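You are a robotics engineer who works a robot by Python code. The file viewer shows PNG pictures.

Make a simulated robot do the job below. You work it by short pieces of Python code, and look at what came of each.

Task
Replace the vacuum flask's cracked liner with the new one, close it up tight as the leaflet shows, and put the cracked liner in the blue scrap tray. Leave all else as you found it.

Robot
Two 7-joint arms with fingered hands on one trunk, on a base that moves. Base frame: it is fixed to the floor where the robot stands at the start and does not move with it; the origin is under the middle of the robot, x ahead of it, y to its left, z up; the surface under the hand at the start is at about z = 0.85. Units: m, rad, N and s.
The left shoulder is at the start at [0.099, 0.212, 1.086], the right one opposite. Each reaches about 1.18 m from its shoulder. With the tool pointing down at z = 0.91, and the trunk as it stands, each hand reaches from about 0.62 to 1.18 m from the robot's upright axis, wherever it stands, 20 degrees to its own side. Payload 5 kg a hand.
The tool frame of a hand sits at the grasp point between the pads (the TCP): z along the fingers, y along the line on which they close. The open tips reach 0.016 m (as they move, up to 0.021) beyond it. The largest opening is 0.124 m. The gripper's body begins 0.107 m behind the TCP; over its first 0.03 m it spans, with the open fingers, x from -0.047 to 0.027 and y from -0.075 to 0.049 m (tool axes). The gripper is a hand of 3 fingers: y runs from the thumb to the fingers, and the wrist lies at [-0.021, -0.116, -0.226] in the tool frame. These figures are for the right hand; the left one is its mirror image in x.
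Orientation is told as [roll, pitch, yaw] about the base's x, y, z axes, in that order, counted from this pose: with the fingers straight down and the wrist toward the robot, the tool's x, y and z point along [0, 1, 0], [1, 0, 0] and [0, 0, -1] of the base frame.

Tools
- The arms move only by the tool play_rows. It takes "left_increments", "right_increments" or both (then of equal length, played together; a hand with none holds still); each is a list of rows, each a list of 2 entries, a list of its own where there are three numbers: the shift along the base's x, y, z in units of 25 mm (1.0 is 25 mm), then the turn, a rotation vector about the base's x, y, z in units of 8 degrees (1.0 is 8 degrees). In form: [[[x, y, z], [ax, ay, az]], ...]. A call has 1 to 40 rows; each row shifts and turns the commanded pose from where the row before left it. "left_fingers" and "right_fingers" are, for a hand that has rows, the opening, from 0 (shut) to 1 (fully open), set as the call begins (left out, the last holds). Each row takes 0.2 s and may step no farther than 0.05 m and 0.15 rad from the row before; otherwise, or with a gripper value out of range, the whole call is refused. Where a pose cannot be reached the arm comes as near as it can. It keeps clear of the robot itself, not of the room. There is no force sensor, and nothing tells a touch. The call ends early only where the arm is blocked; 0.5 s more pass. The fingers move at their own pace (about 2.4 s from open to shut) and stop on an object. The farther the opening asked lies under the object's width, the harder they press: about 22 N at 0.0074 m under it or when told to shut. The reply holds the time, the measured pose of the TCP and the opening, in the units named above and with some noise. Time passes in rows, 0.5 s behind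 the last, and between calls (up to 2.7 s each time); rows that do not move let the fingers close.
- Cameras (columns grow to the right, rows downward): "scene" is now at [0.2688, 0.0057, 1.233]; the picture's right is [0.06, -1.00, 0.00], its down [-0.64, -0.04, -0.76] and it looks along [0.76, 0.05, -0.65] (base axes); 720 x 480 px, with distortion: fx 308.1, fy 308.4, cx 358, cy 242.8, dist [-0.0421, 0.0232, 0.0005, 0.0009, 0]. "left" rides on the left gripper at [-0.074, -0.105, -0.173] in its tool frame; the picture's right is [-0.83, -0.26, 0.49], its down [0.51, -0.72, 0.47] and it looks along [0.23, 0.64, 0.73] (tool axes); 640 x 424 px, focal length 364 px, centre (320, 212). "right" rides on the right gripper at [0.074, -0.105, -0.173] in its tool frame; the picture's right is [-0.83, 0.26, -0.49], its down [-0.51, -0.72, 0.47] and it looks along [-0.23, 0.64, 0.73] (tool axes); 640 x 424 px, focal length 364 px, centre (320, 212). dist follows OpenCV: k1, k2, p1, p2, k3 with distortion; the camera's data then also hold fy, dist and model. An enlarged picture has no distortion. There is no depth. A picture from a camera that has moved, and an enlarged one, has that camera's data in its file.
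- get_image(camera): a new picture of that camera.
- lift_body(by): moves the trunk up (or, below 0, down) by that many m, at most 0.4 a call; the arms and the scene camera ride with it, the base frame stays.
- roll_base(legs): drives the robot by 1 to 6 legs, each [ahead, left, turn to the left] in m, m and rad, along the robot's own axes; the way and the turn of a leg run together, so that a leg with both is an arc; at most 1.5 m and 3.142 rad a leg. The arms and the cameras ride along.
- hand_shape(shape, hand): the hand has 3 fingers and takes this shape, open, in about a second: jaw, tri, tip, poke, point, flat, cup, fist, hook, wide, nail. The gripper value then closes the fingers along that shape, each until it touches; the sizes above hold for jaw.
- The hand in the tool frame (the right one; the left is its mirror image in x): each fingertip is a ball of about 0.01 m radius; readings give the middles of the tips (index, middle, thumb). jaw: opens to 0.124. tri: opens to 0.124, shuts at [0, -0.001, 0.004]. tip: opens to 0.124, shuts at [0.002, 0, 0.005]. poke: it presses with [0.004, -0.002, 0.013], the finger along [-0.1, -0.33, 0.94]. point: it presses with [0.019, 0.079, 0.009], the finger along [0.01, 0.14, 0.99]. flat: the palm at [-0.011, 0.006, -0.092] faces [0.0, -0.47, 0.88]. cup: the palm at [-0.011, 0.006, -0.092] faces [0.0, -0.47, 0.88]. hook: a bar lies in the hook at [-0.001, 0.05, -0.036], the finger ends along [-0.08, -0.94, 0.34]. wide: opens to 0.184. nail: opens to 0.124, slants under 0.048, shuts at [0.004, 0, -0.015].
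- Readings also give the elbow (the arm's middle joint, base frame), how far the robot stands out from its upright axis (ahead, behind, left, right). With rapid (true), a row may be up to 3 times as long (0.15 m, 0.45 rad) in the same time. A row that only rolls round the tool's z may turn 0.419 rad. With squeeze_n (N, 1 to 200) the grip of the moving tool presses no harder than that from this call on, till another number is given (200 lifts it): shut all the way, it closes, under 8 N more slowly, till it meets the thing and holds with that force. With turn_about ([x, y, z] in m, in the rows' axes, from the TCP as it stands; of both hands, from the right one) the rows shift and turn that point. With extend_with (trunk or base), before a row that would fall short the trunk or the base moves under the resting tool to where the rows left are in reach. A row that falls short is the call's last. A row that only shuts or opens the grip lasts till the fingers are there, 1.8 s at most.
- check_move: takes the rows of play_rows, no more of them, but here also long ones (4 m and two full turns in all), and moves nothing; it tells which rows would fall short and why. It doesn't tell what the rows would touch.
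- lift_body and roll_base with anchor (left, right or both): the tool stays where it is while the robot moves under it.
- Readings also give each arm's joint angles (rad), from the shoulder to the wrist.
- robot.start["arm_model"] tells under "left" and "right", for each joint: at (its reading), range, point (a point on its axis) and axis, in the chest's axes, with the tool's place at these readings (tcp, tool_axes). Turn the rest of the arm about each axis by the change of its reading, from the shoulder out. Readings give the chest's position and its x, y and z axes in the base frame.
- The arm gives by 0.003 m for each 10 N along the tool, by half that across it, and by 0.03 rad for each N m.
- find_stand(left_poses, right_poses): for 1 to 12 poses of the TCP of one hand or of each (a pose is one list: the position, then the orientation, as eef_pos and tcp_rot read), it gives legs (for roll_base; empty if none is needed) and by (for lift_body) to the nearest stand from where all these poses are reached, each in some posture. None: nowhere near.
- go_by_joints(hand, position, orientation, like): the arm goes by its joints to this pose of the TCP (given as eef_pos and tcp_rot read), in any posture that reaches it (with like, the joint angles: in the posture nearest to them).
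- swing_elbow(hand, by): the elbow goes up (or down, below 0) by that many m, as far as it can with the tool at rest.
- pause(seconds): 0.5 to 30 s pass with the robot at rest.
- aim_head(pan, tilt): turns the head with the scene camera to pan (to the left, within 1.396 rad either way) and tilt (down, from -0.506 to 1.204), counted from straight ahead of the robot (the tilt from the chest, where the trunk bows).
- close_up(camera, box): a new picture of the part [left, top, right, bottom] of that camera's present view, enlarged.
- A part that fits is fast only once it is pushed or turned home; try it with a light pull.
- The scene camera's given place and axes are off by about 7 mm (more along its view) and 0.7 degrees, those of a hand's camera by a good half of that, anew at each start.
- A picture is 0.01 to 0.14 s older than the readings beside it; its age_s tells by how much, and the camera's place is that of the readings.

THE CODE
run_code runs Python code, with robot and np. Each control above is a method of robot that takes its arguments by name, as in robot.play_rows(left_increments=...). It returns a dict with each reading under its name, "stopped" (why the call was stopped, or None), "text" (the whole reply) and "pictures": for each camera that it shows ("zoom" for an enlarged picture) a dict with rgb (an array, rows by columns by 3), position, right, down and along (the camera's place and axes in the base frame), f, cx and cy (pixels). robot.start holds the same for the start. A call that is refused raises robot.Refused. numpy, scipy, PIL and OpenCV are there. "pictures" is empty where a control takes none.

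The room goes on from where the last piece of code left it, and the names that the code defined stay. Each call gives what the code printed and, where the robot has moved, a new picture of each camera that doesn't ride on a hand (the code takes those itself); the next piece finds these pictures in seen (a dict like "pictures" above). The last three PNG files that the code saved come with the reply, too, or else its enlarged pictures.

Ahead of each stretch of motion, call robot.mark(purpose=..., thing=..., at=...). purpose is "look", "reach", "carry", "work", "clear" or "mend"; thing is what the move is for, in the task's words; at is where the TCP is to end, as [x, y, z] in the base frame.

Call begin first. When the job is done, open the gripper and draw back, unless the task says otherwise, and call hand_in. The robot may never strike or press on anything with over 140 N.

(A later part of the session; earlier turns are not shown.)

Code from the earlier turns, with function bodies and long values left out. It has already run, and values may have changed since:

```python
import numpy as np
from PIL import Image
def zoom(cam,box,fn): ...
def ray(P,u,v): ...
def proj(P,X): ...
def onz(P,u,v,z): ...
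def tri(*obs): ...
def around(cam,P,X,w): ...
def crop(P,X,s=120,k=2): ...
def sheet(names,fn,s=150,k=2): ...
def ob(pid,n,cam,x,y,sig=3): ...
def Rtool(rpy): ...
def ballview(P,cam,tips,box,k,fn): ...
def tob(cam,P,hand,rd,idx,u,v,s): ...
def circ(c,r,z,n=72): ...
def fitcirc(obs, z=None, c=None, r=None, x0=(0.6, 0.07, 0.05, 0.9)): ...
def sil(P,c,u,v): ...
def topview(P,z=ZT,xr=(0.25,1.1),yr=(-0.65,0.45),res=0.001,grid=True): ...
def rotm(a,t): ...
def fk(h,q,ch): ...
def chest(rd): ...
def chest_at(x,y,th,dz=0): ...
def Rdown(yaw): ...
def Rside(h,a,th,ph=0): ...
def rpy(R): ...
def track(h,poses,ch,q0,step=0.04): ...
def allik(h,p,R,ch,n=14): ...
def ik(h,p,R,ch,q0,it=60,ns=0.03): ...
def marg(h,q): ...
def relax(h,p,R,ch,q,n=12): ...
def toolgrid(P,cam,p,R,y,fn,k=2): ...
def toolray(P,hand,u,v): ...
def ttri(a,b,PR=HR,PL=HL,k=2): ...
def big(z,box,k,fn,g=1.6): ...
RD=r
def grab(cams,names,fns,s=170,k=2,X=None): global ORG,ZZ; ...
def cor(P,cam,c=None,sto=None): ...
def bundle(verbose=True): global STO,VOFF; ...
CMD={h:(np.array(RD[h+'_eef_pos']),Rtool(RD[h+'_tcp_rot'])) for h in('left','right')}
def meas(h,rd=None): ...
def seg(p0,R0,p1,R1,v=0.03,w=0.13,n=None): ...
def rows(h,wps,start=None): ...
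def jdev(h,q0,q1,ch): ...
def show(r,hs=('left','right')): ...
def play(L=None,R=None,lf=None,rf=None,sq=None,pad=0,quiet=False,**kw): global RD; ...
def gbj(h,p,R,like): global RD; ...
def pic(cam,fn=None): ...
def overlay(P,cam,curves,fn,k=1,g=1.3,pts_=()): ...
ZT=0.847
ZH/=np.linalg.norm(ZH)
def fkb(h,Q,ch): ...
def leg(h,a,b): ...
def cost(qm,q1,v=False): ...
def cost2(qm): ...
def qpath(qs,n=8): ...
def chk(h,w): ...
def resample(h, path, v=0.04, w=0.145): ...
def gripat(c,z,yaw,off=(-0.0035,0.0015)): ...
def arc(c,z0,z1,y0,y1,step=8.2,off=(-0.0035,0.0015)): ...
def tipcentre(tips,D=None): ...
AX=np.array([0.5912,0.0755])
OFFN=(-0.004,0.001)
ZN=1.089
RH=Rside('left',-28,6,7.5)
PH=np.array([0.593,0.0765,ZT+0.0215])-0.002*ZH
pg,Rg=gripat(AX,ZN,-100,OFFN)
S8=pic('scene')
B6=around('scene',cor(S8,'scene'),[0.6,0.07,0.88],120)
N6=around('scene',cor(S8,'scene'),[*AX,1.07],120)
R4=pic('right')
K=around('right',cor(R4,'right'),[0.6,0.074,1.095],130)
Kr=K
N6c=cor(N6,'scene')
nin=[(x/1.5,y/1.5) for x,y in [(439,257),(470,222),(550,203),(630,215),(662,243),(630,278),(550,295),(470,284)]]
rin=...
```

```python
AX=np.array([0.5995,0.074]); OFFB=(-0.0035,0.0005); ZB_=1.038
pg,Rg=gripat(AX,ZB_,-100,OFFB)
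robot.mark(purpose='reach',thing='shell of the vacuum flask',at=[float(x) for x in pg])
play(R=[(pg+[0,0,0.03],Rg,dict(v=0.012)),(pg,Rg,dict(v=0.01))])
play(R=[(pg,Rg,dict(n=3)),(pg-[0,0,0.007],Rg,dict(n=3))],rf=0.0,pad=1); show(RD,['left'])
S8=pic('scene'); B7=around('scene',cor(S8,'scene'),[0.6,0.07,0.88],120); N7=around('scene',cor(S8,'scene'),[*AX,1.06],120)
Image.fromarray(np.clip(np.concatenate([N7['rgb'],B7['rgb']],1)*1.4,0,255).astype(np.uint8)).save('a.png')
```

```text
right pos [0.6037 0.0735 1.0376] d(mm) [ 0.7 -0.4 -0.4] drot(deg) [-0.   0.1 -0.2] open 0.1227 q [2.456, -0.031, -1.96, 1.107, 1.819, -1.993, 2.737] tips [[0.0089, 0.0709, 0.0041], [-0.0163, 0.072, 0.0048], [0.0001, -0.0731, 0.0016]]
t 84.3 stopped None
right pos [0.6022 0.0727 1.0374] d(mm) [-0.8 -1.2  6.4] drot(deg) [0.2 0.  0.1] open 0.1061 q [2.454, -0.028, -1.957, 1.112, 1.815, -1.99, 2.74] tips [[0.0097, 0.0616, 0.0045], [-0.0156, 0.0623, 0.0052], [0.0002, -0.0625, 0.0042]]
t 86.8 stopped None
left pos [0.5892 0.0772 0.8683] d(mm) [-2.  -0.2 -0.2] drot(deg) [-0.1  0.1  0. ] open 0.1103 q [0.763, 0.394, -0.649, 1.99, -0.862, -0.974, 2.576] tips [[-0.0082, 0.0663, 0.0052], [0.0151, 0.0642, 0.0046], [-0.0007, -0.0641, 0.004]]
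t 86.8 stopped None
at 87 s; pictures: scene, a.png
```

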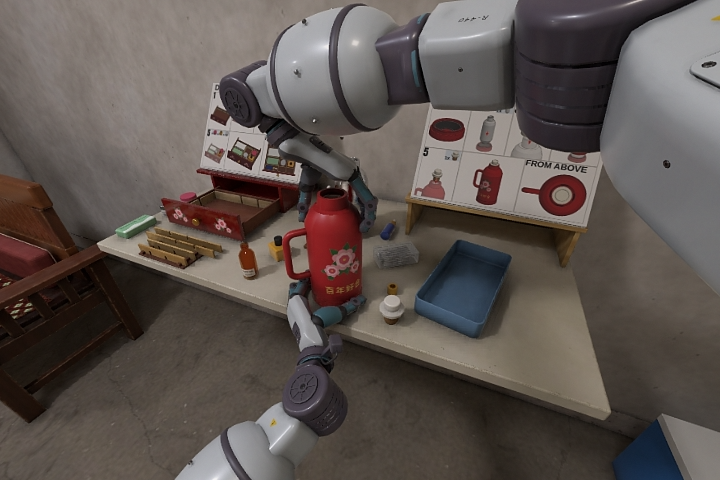

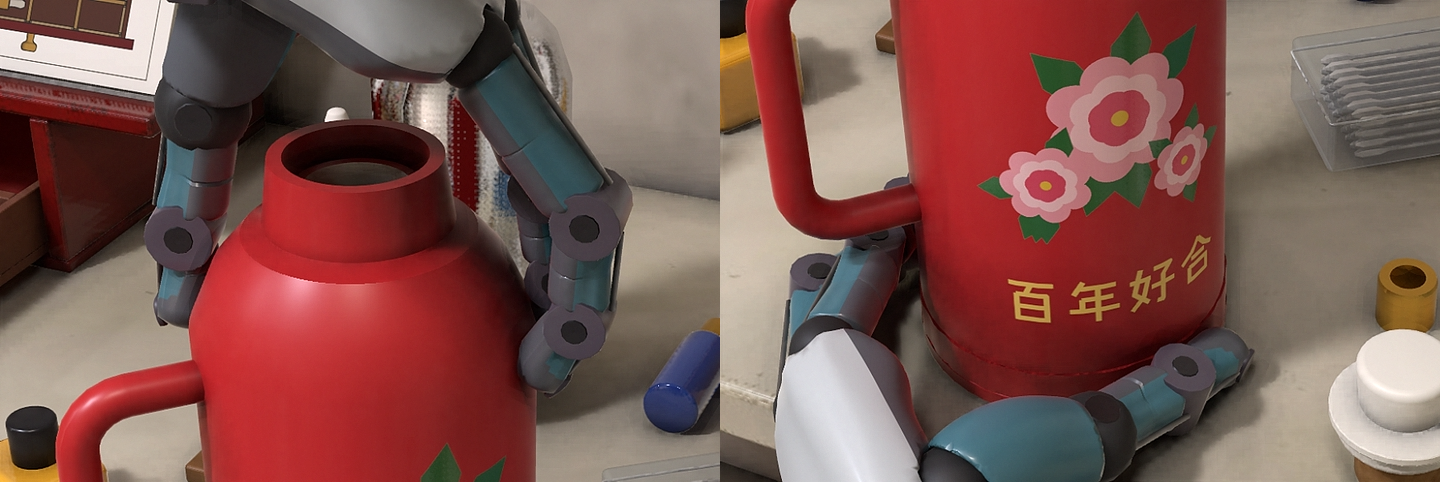

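```python
robot.mark(purpose='work',thing='shell of the vacuum flask',at=[float(x) for x in gripat(AX,ZB_,140,OFFB)[0]])
play(R=arc(AX,ZB_-0.007,ZB_-0.010,-100,-92,step=4,off=OFFB)+arc(AX,ZB_-0.010,ZB_-0.010,-92,-76,step=4,off=OFFB)); show(RD,['left'])
B8=around('scene',cor(S8,'scene'),[0.6,0.07,0.88],120)
Image.fromarray(np.clip(np.concatenate([B7['rgb'],B8['rgb']],1)*1.4,0,255).astype(np.uint8)).save('a.png')
big(B8,(180,260,400,440),5,'b.png',2.4); big(B7,(180,260,400,440),5,'c.png',2.4)
```

```text
right pos [0.6037 0.0751 1.0348] d(mm) [ 0.9 -0.2  6.8] drot(deg) [ 0.8 -0.  -1.5] open 0.1062 q [2.536, 0.021, -2.018, 1.297, 1.714, -1.801, 2.464] tips [[0.0085, 0.0597, 0.0063], [-0.0164, 0.0601, 0.0052], [0.0076, -0.0631, 0.0035]]
t 88.5 stopped None
left pos [0.5894 0.076  0.8689] d(mm) [-1.8 -1.4  0.4] drot(deg) [-0.2 -0.3  1.5] open 0.1099 q [0.761, 0.379, -0.648, 1.986, -0.888, -0.991, 2.581] tips [[-0.0082, 0.0663, 0.0052], [0.0162, 0.0626, 0.0056], [-0.0005, -0.0635, 0.0042]]
t 88.5 stopped None
at 88 s; pictures: scene, a.png, b.png, c.png
```

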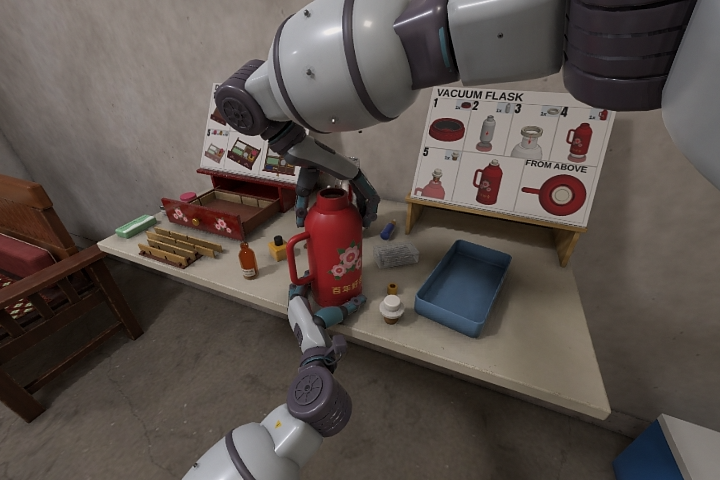

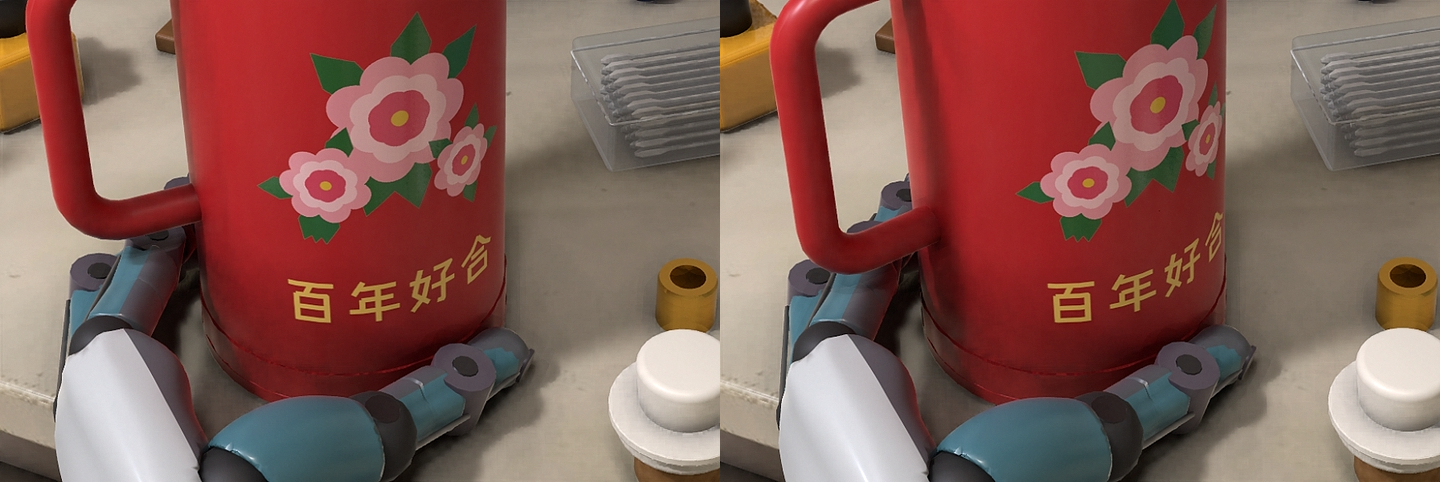

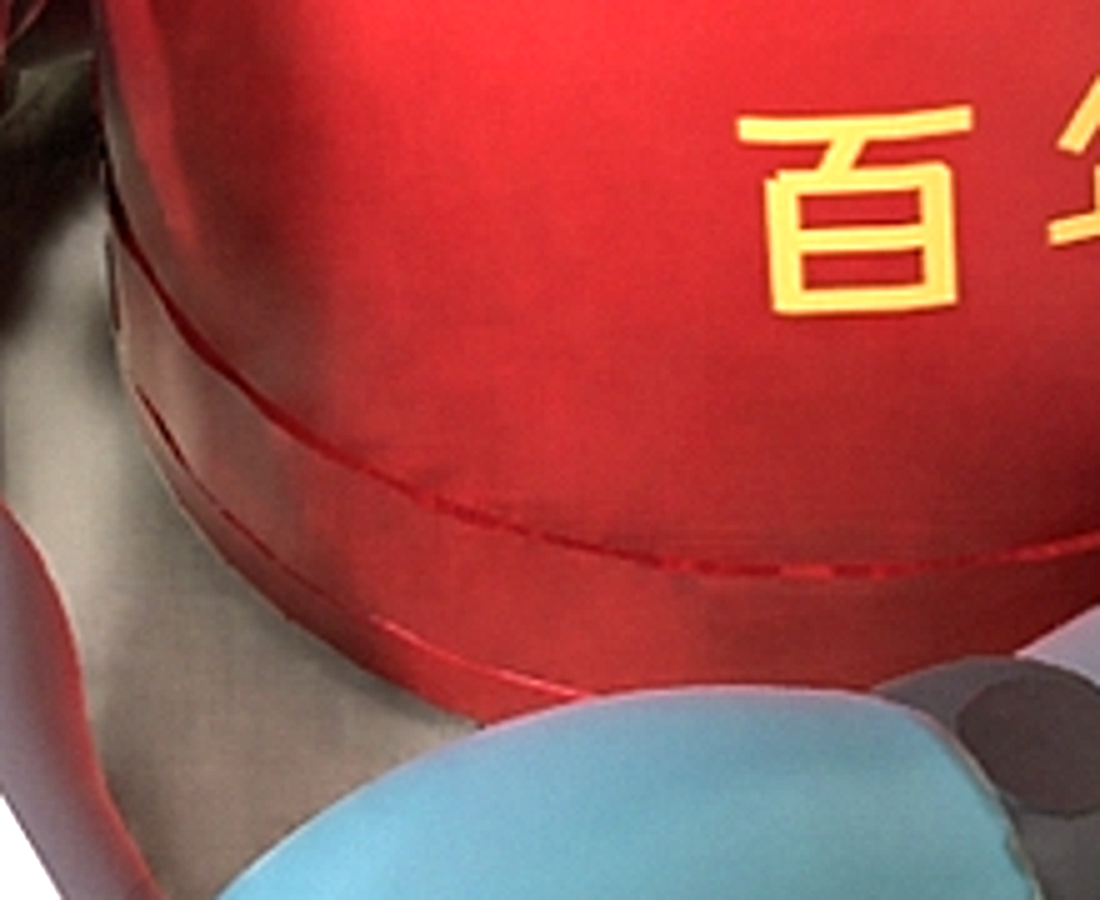

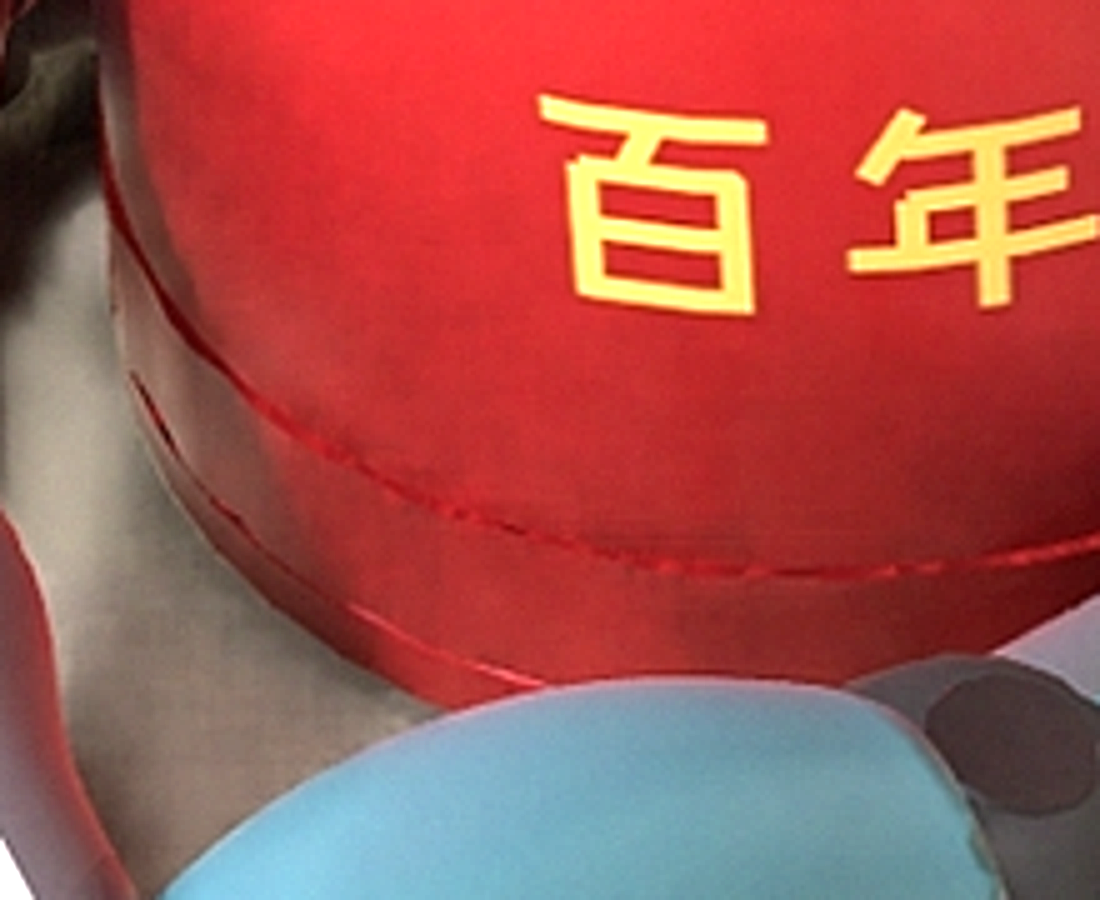

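```python
play(R=arc(AX,ZB_-0.010,ZB_-0.006,-76,-30,step=6,off=OFFB)); show(RD,['left'])
B9=around('scene',cor(S8,'scene'),[0.6,0.07,0.88],120)
Image.fromarray(np.clip(np.concatenate([B8['rgb'],B9['rgb']],1)*1.4,0,255).astype(np.uint8)).save('a.png')
big(B9,(180,260,400,440),5,'b.png',2.4); L5=pic('left','c.png')
```

```text
right pos [0.6016 0.0772 1.037 ] d(mm) [ 0.8 -0.1  5. ] drot(deg) [ 0.5 -0.  -0.6] open 0.1054 q [2.548, 0.216, -1.943, 1.62, 1.367, -1.48, 1.916] tips [[0.0085, 0.06, 0.0046], [-0.0155, 0.0629, 0.0053], [0.0033, -0.0614, 0.0045]]
t 90.5 stopped None
left pos [0.5878 0.0777 0.8703] d(mm) [-3.4  0.3  1.8] drot(deg) [ 0.1 -0.5  0.7] open 0.1105 q [0.761, 0.386, -0.649, 1.99, -0.885, -0.981, 2.581] tips [[-0.0088, 0.0675, 0.0055], [0.0162, 0.0626, 0.0056], [-0.0005, -0.0635, 0.0042]]
t 90.5 stopped None
at 90 s; pictures: scene, a.png, b.png, c.png
```

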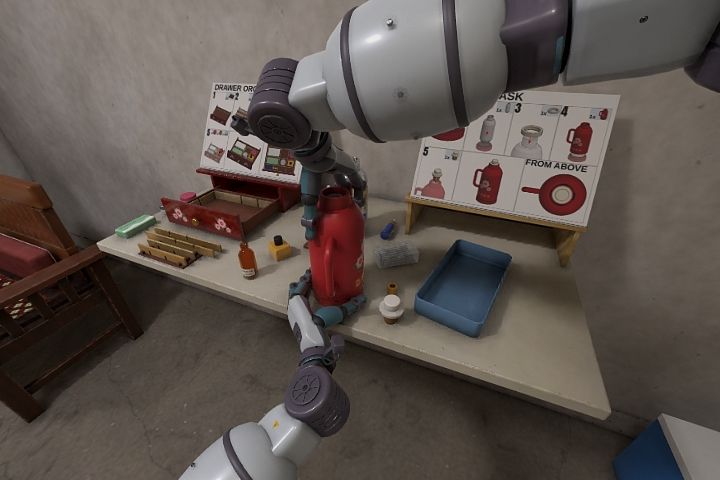

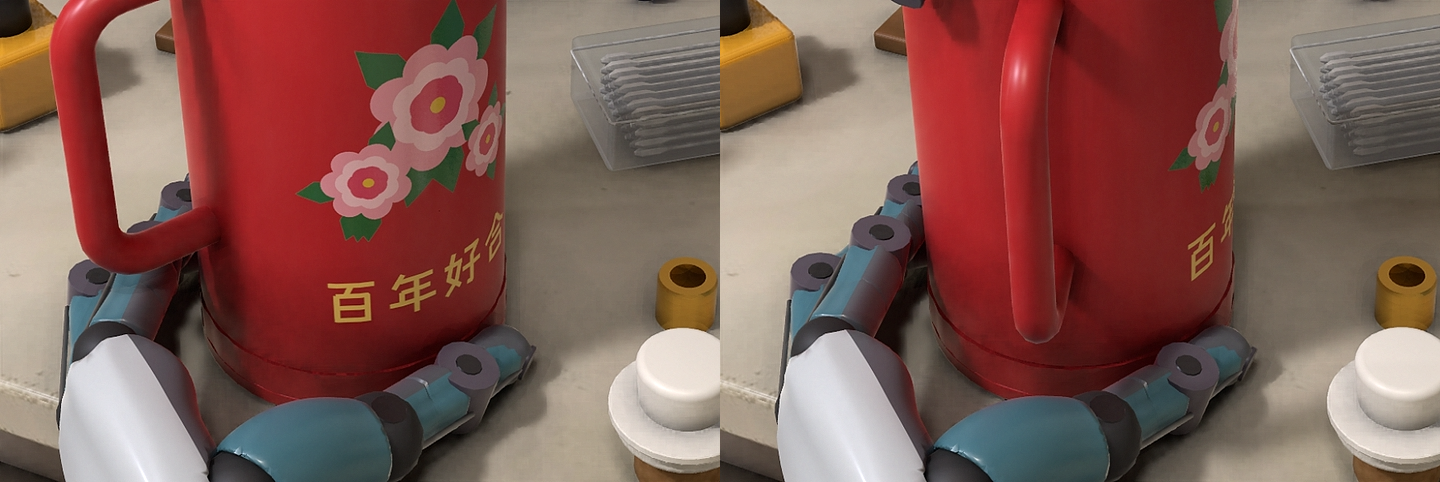

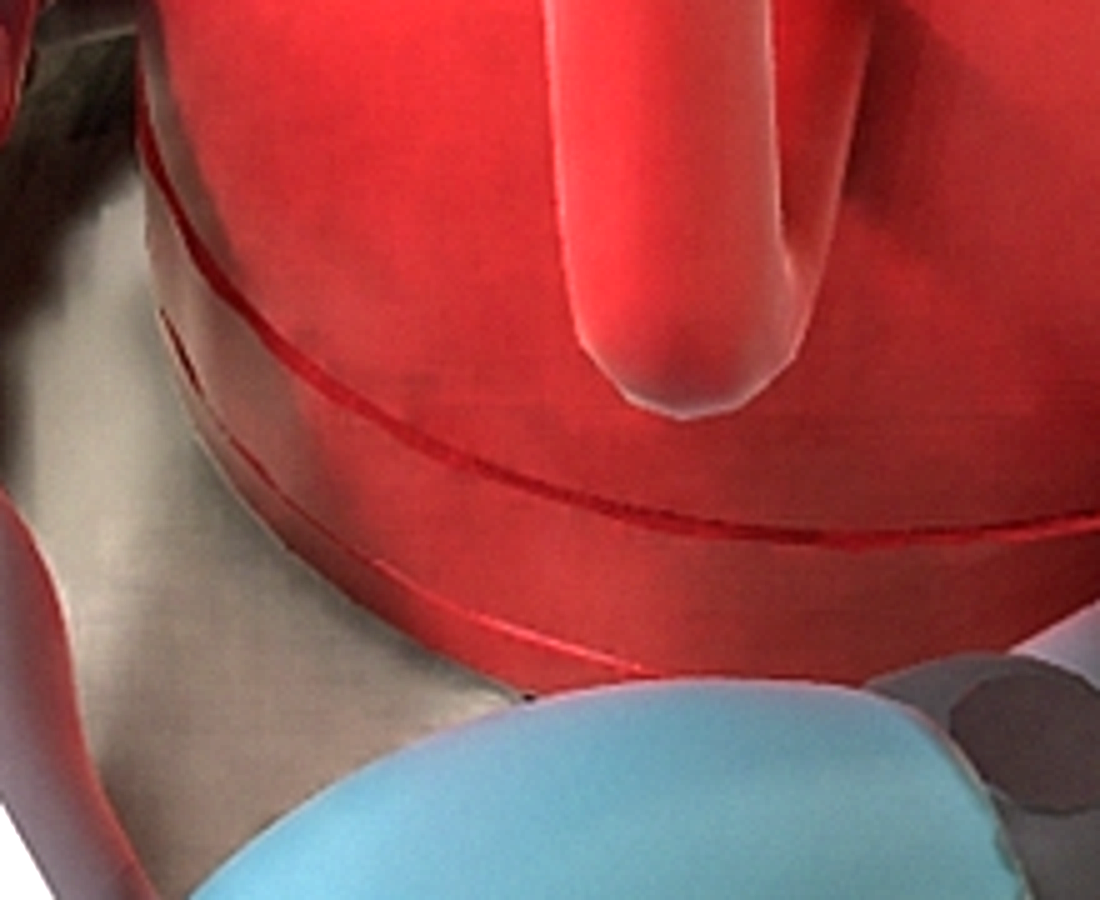

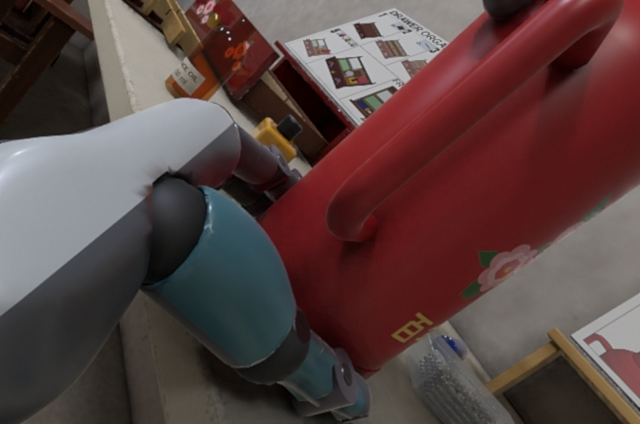

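```python
play(L=[CMD['left']],lf=0.0,sq=5,quiet=True)
play(R=arc(AX+[0.001,-0.0005],ZB_-0.006,ZB_-0.003,-30,140,off=OFFB)); show(RD,['left'])
B10=around('scene',cor(S8,'scene'),[0.6,0.07,0.88],120)
Image.fromarray(np.clip(np.concatenate([B9['rgb'],B10['rgb']],1)*1.4,0,255).astype(np.uint8)).save('a.png')
big(B10,(180,260,400,440),5,'b.png',2.4)
```

```text
right pos [0.5978 0.0689 1.0372] d(mm) [-0.8 -1.6  2.2] drot(deg) [ 0.1 -0.1 -0.4] open 0.1058 q [2.175, 0.209, -1.47, 1.004, 2.206, -1.712, -1.553] tips [[0.0078, 0.0589, 0.0061], [-0.016, 0.0602, 0.0055], [0.0036, -0.0634, 0.0034]]
t 95.8 stopped None
left pos [0.5887 0.0797 0.8693] d(mm) [-2.5  2.3  0.8] drot(deg) [ 0.1 -0.2  0.5] open 0.1125 q [0.766, 0.396, -0.651, 1.993, -0.873, -0.979, 2.581] tips [[-0.0083, 0.0699, 0.0039], [0.0167, 0.0642, 0.0043], [-0.0009, -0.0627, 0.0043]]
t 95.8 stopped None
at 96 s; pictures: scene, a.png, b.png
```

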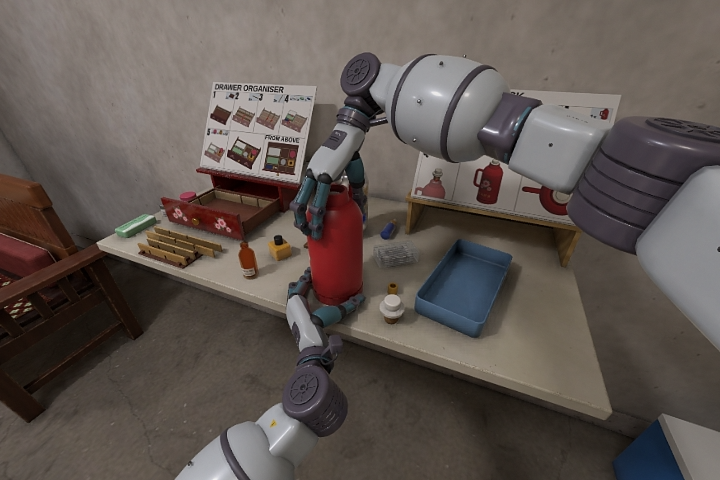

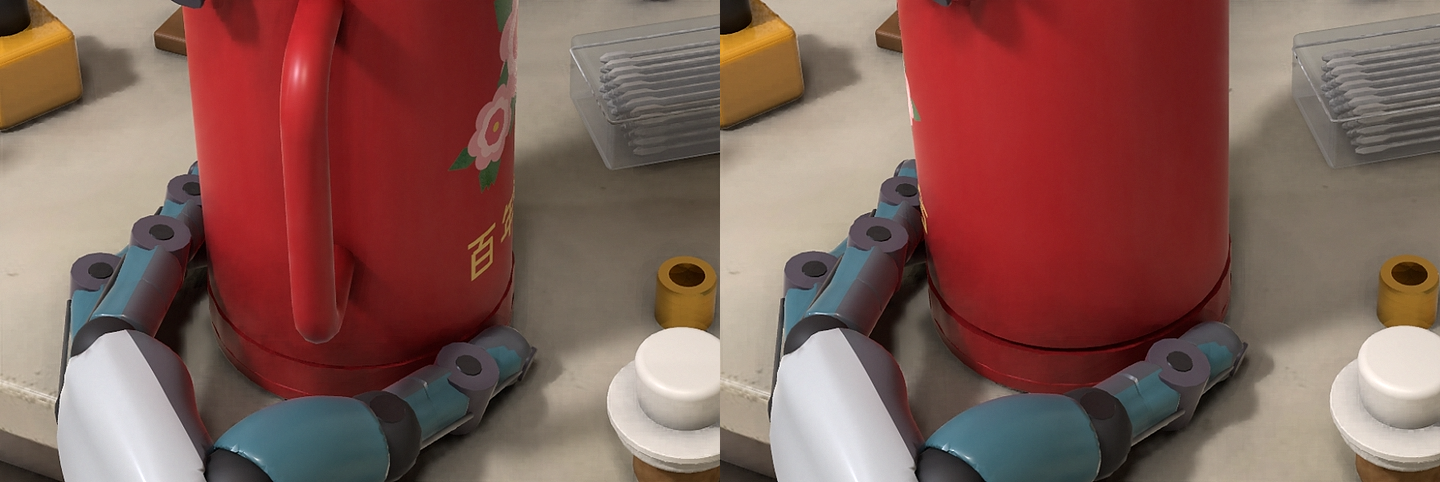

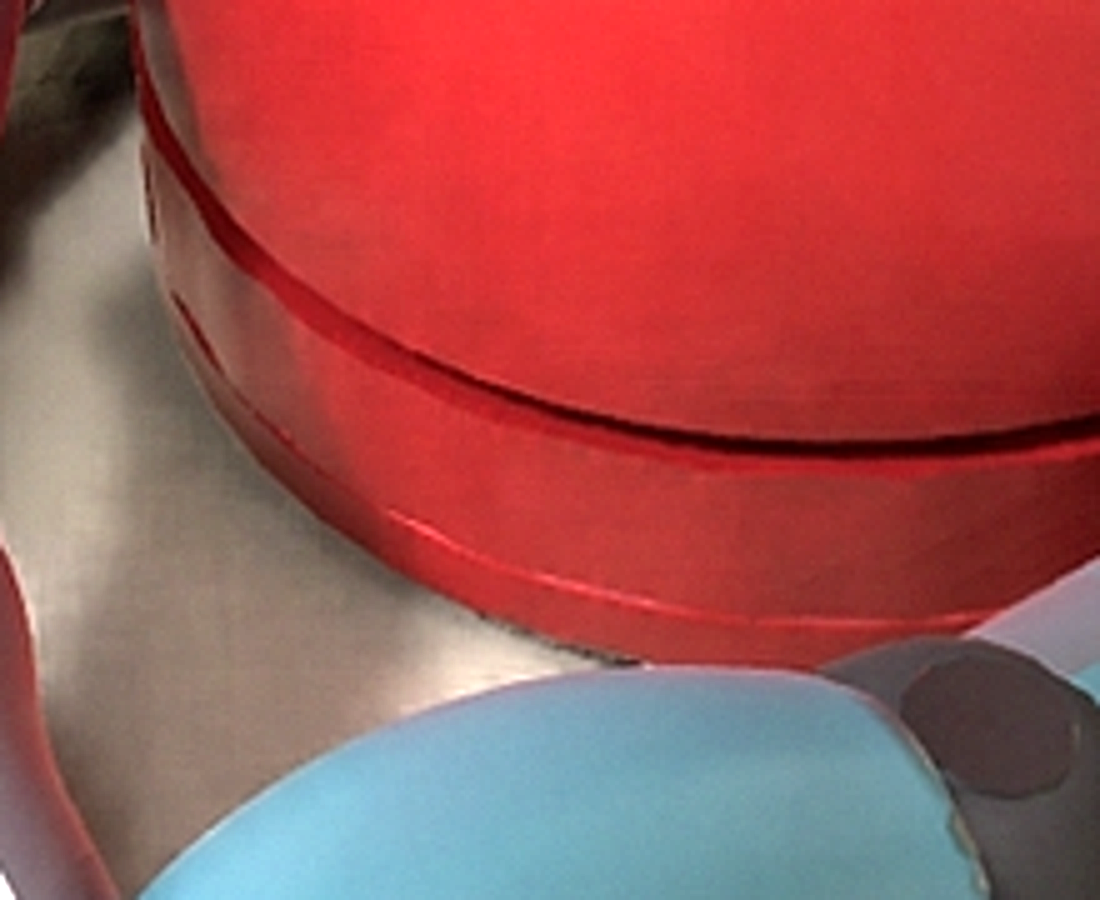

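```python
c=np.array([0.604,0.073]); 
robot.mark(purpose='reach',thing='neck of the shell',at=[float(x) for x in gripat(c,1.09,-100,OFFN)[0]])
p0,R0_=CMD['right']
play(R=[(p0,R0_,dict(n=2)),(*gripat(c,1.06,138,OFFN),dict(n=2)),(*gripat(c,1.09,125,OFFN),dict(n=2))],L=[CMD['left']],rf=1.0,lf=0.70,quiet=True)
p1=CMD['right'][0]; pe,Re=gripat(c,1.09,-100,OFFN)
w=[(p1,Rdown(y),dict(n=1)) for y in np.linspace(125,-92,14)[1:]]+[(pe,Re,dict(n=2))]
play(R=w,rf=0.8)
R5=pic('right'); Kr=around('right',cor(R5,'right'),[*c,1.096],140); overlay(Kr,'right',[circ(c,0.0229,1.0955)],'a.png')
S8=pic('scene'); N8=around('scene',cor(S8,'scene'),[*c,1.07],120); overlay(N8,'scene',[circ(c,0.0229,1.0975)],'b.png')
B11=around('scene',cor(S8,'scene'),[0.6,0.07,0.88],120); overlay(B11,'scene',[circ(c,0.058,0.8695)],'c.png')
```

```text
right pos [0.608  0.0734 1.089 ] d(mm) [-0.1  0.1 -1. ] drot(deg) [ 0.2 -0.1  0.1] open 0.0979 q [2.529, -0.047, -1.986, 1.066, 1.871, -2.009, 2.679] tips [[0.0077, 0.0593, 0.0052], [-0.0154, 0.0599, 0.0053], [-0.0004, -0.0602, 0.0032]]
t 106.1 stopped None
at 106 s; pictures: scene, a.png, b.png, c.png
```

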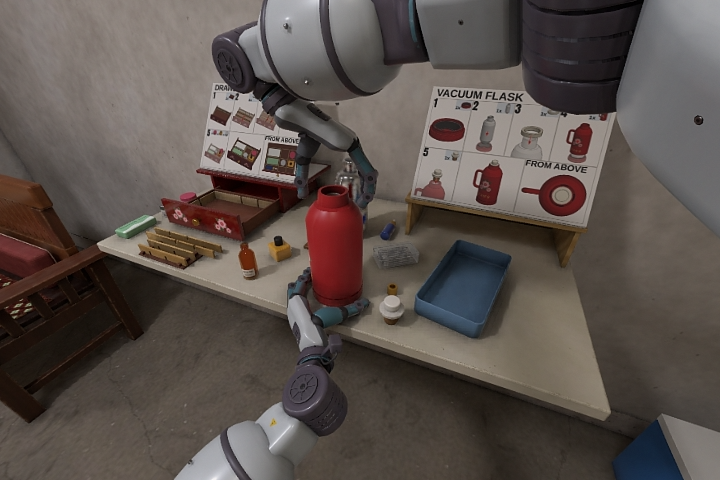

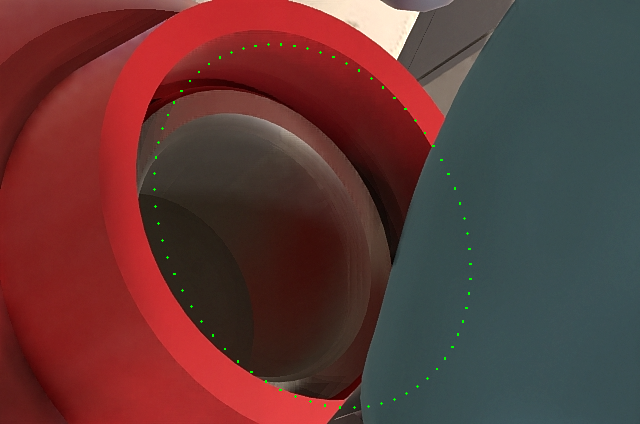

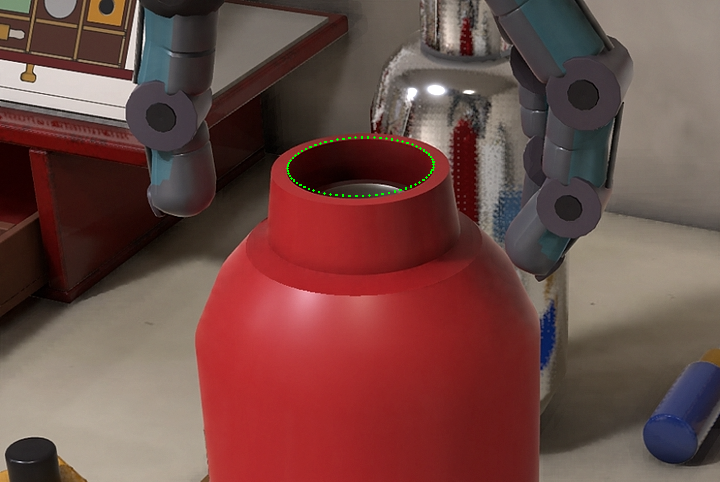

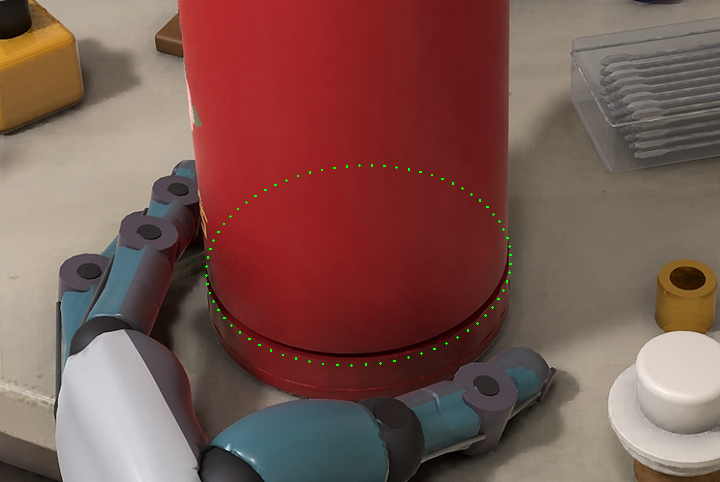

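```python
AX=np.array([0.6068,0.0728]); ZN=1.090
pe,Re=gripat(AX,ZN,-100,OFFN)
play(R=[(pe,Re,dict(n=2))],rf=0.0,sq=200,pad=5)
robot.mark(purpose='work',thing='shell of the vacuum flask',at=[float(x) for x in gripat(AX,ZN,140,OFFN)[0]])
play(R=arc(AX,ZN-0.002,ZN-0.0015,-100,20,off=OFFN))
B12=around('scene',cor(S8,'scene'),[0.6,0.07,0.88],120)
def pair(a,b,box,k,fn,g=2.0):
    ims=[np.array(Image.fromarray(z['rgb']).crop(box).resize(((box[2]-box[0])*k,(box[3]-box[1])*k),Image.BICUBIC)) for z in (a,b)]
    Image.fromarray(np.clip(np.concatenate(ims,0)*float(g),0,255).astype(np.uint8)).save(fn)
pair(B11,B12,(190,260,530,410),3,'a.png')
```

```text
right pos [0.6109 0.073  1.0902] d(mm) [-0.  -0.1  0.2] drot(deg) [ 0.2 -0.1  0.2] open 0.0546 q [2.527, -0.049, -1.988, 1.054, 1.866, -2.011, 2.67] tips [[0.0086, 0.0346, 0.0061], [-0.0162, 0.0368, 0.0049], [-0.0005, -0.0393, 0.0023]]
t 107.9 stopped None
right pos [0.6029 0.0761 1.0901] d(mm) [-1.6 -0.1  1.6] drot(deg) [-0.1 -0.1  0.2] open 0.0495 q [2.522, 0.433, -1.806, 1.695, 1.386, -1.073, 1.009] tips [[0.0087, 0.0326, 0.0045], [-0.0163, 0.0343, 0.0054], [0.0001, -0.0358, 0.0027]]
t 111.6 stopped None
at 112 s; pictures: scene, a.png
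```

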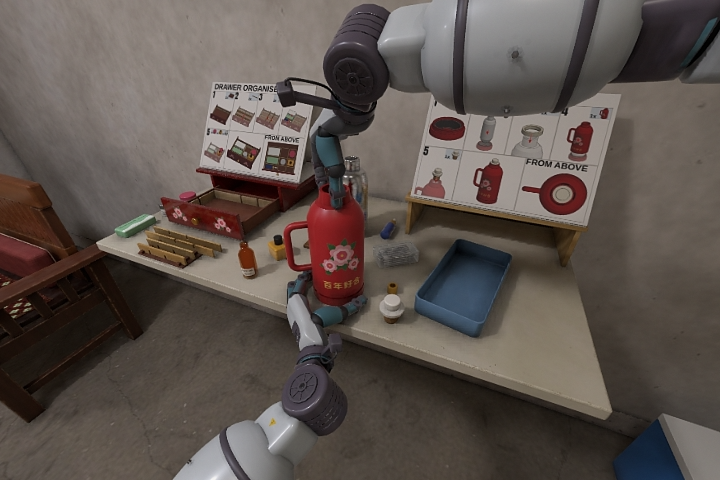

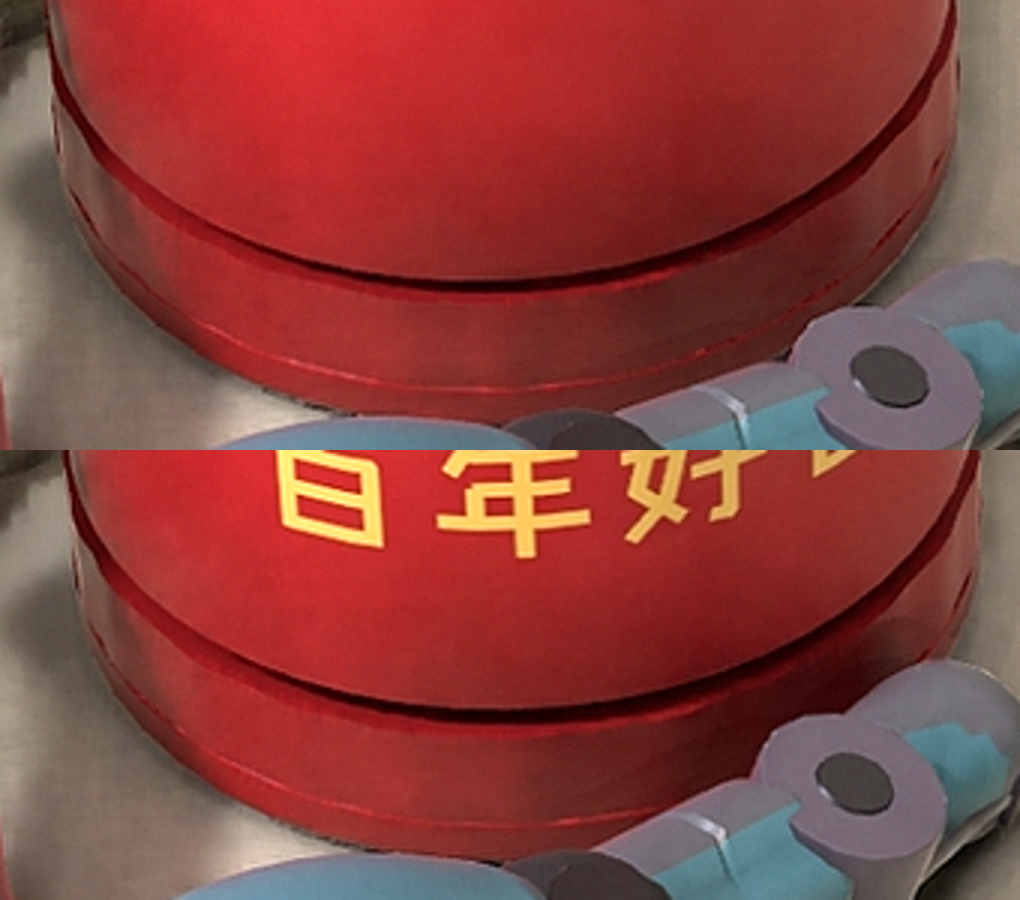

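```python
AX=np.array([0.6066,0.072])
play(R=arc(AX,ZN-0.0015,ZN+0.0005,20,110,off=OFFN))
B13=around('scene',cor(S8,'scene'),[0.6,0.07,0.88],120)
play(R=[(*gripat(AX,ZN+0.007,114,OFFN),dict(n=3))])
B14=around('scene',cor(S8,'scene'),[0.6,0.07,0.88],120)
pair(B13,B14,(190,260,530,410),3,'a.png')
```

```text
right pos [0.6028 0.0681 1.0912] d(mm) [-0.4 -1.6  0.7] drot(deg) [ 0.2 -0.2  0. ] open 0.0487 q [2.218, 0.34, -1.433, 1.197, 2.155, -1.431, -1.042] tips [[0.0087, 0.0317, 0.0047], [-0.0163, 0.0343, 0.0054], [0.0008, -0.037, 0.0025]]
t 116.8 stopped None
right pos [0.6037 0.0682 1.0924] d(mm) [ 0.3 -1.3 -4.6] drot(deg) [-0.   0.2 -0. ] open 0.0478 q [2.217, 0.316, -1.421, 1.155, 2.166, -1.489, -1.107] tips [[0.0091, 0.0318, 0.005], [-0.0163, 0.0343, 0.0054], [-0.0011, -0.037, 0.004]]
t 117.8 stopped None
at 118 s; pictures: scene, a.png
```

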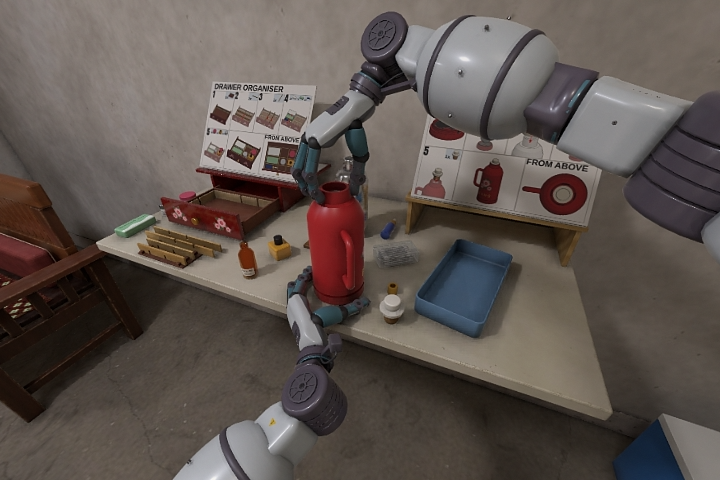

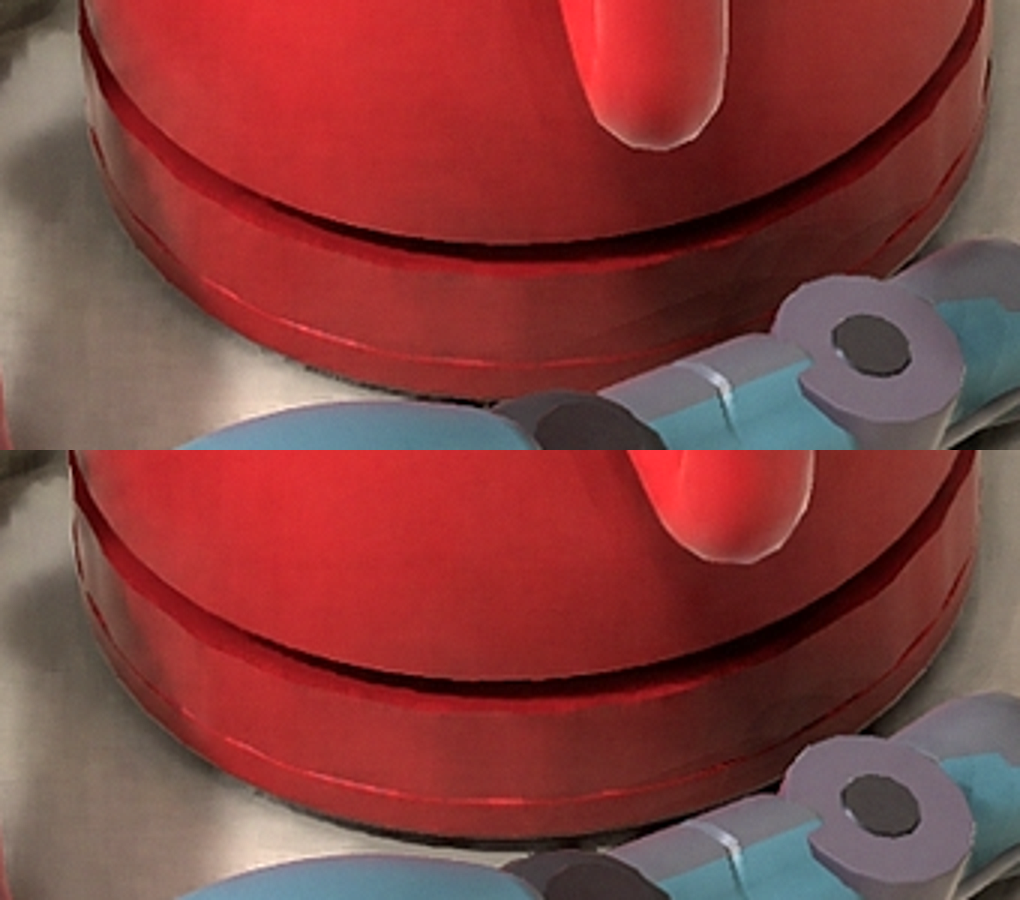

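```python
AX=np.array([0.596,0.0765])
robot.mark(purpose='work',thing='shell of the vacuum flask',at=[float(x) for x in gripat(AX,ZN,170,OFFN)[0]])
play(R=[(*gripat([0.603,0.0735],ZN+0.009,114,OFFN),dict(n=1)),(*gripat(AX,ZN+0.009,114,OFFN),dict(n=2)),(*gripat(AX,ZN+0.009,114,OFFN),dict(n=1)),(*gripat(AX,ZN-0.002,114,OFFN),dict(n=3))])
play(L=[CMD['left']],lf=0.0,sq=10,pad=3)
B15=around('scene',cor(S8,'scene'),[0.6,0.07,0.88],120)
w=arc(AX,ZN-0.002,ZN-0.002,114,168,off=OFFN); print(chk('right',w+[(*gripat(AX,1.33,100,OFFN),dict(n=8))]))
play(R=w); show(RD,['left'])
B16=around('scene',cor(S8,'scene'),[0.6,0.07,0.88],120)
pair(B15,B16,(180,260,530,420),3,'a.png')
```

```text
right pos [0.5911 0.0747 1.0921] d(mm) [-1.7  0.7  4.1] drot(deg) [ 0.   0.1 -0.2] open 0.0482 q [2.208, 0.326, -1.412, 1.199, 2.155, -1.471, -1.079] tips [[0.0088, 0.0323, 0.0039], [-0.0163, 0.0343, 0.0054], [-0.0011, -0.037, 0.004]]
t 119.7 stopped None
left pos [0.5906 0.0762 0.8689] d(mm) [-0.6 -1.2  0.4] drot(deg) [ 0.1 -0.1 -0. ] open 0.1133 q [0.768, 0.398, -0.651, 1.993, -0.86, -0.974, 2.578] tips [[-0.0084, 0.0685, 0.0039], [0.0145, 0.0653, 0.0053], [-0.0006, -0.0648, 0.0045]]
t 121.4 stopped None
every row is in reach
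right pos [0.5979 0.0704 1.0932] d(mm) [ 1.8 -2.   5.2] drot(deg) [-0.1 -0.6 -0.8] open 0.0486 q [2.311, 0.051, -1.628, 0.784, 2.306, -2.009, -2.028] tips [[0.0088, 0.0304, 0.0043], [-0.0161, 0.0331, 0.0048], [0.002, -0.0378, 0.0026]]
t 123.3 stopped None
left pos [0.588  0.0785 0.8698] d(mm) [-3.2  1.1  1.3] drot(deg) [ 0.1 -0.3  0.5] open 0.114 q [0.766, 0.394, -0.649, 1.993, -0.871, -0.979, 2.578] tips [[-0.0082, 0.0674, 0.0047], [0.0163, 0.0635, 0.005], [-0.002, -0.0604, 0.0047]]
t 123.3 stopped None
at 123 s; pictures: scene, a.png
```

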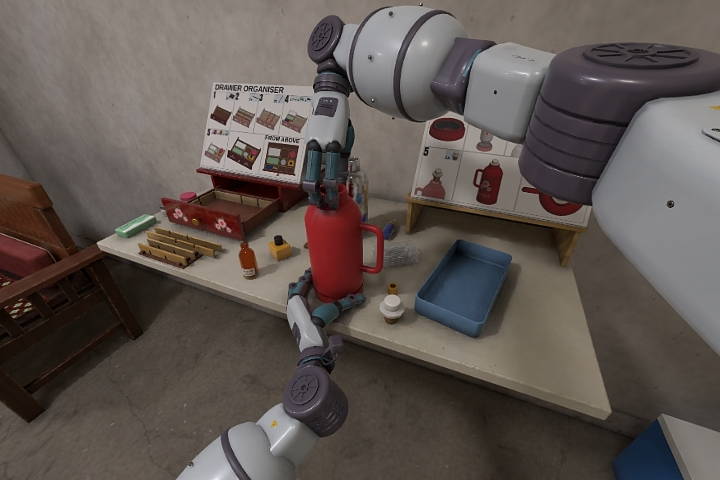

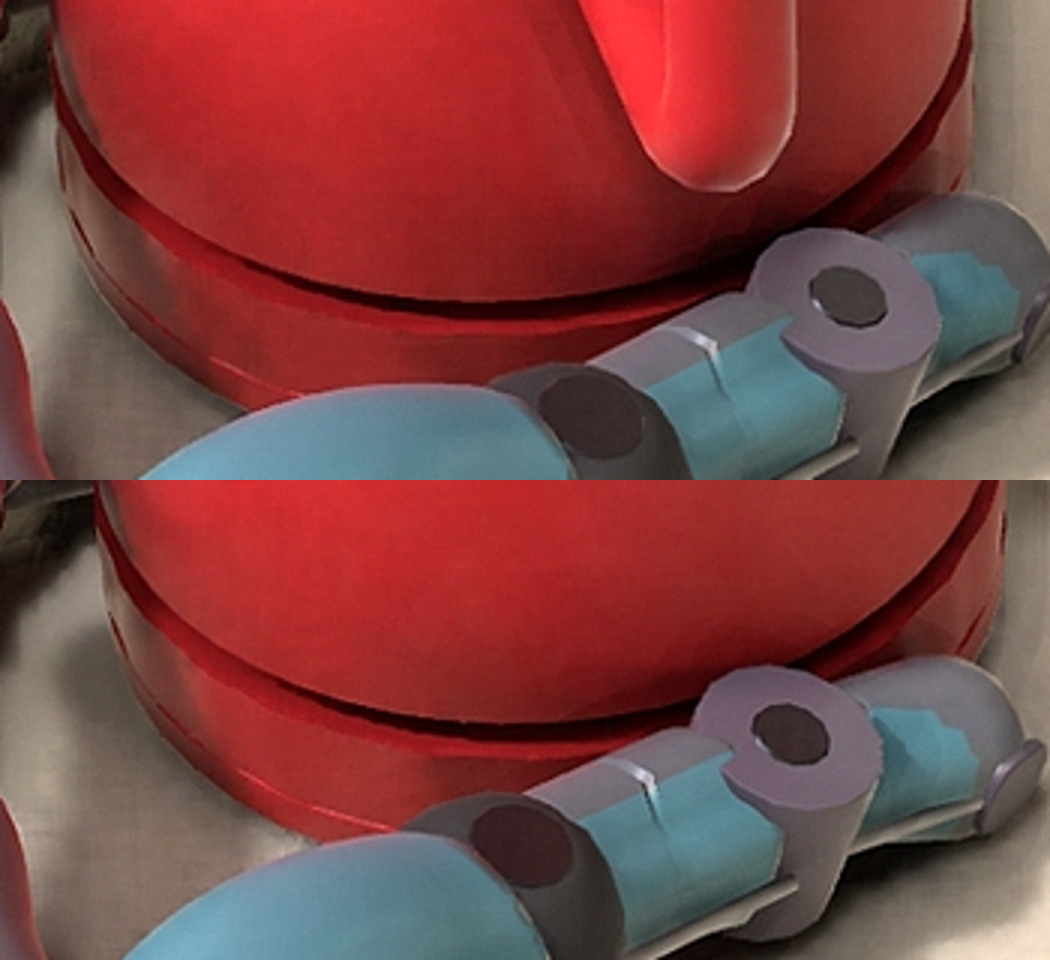

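```python
def basefit(Z,uv,z=0.8695): return fitcirc([(cor(Z,'scene'),uv)],z=z,r=0.0583)
bf=basefit(B16,[(180+x/3,260+(y-480)/3) for x,y in [(100,550),(140,615),(220,685),(330,735),(450,757),(560,754),(860,655),(960,580)]]); print(bf)
AX=np.array([0.605,0.0735])
play(R=[(*gripat(AX,ZN+0.002,168,OFFN),dict(n=2)),(*gripat(AX,ZN+0.011,168,OFFN),dict(n=3))]); show(RD,['left'])
B17=around('scene',cor(S8,'scene'),[0.6,0.07,0.88],120)
pair(B16,B17,(180,260,530,420),3,'a.png')
```

```text
(array([0.6075, 0.0724]), 0.0583, 0.8695, np.float64(0.001043287672757777))
right pos [0.6055 0.0698 1.0968] d(mm) [ 0.4  0.4 -4.2] drot(deg) [-0.1  0.  -0.2] open 0.047 q [2.36, 0.019, -1.768, 0.724, 2.419, -2.005, -2.105] tips [[0.0087, 0.0322, 0.0051], [-0.0159, 0.0339, 0.0046], [0.0012, -0.0373, 0.004]]
t 124.8 stopped None
left pos [0.5905 0.0767 0.8705] d(mm) [-0.7 -0.7  2. ] drot(deg) [-0.1 -0.3  0.1] open 0.1109 q [0.768, 0.396, -0.651, 1.993, -0.866, -0.977, 2.578] tips [[-0.009, 0.0673, 0.005], [0.0149, 0.063, 0.0046], [-0.0025, -0.0624, 0.0051]]
t 124.8 stopped None
at 125 s; pictures: scene, a.png
```

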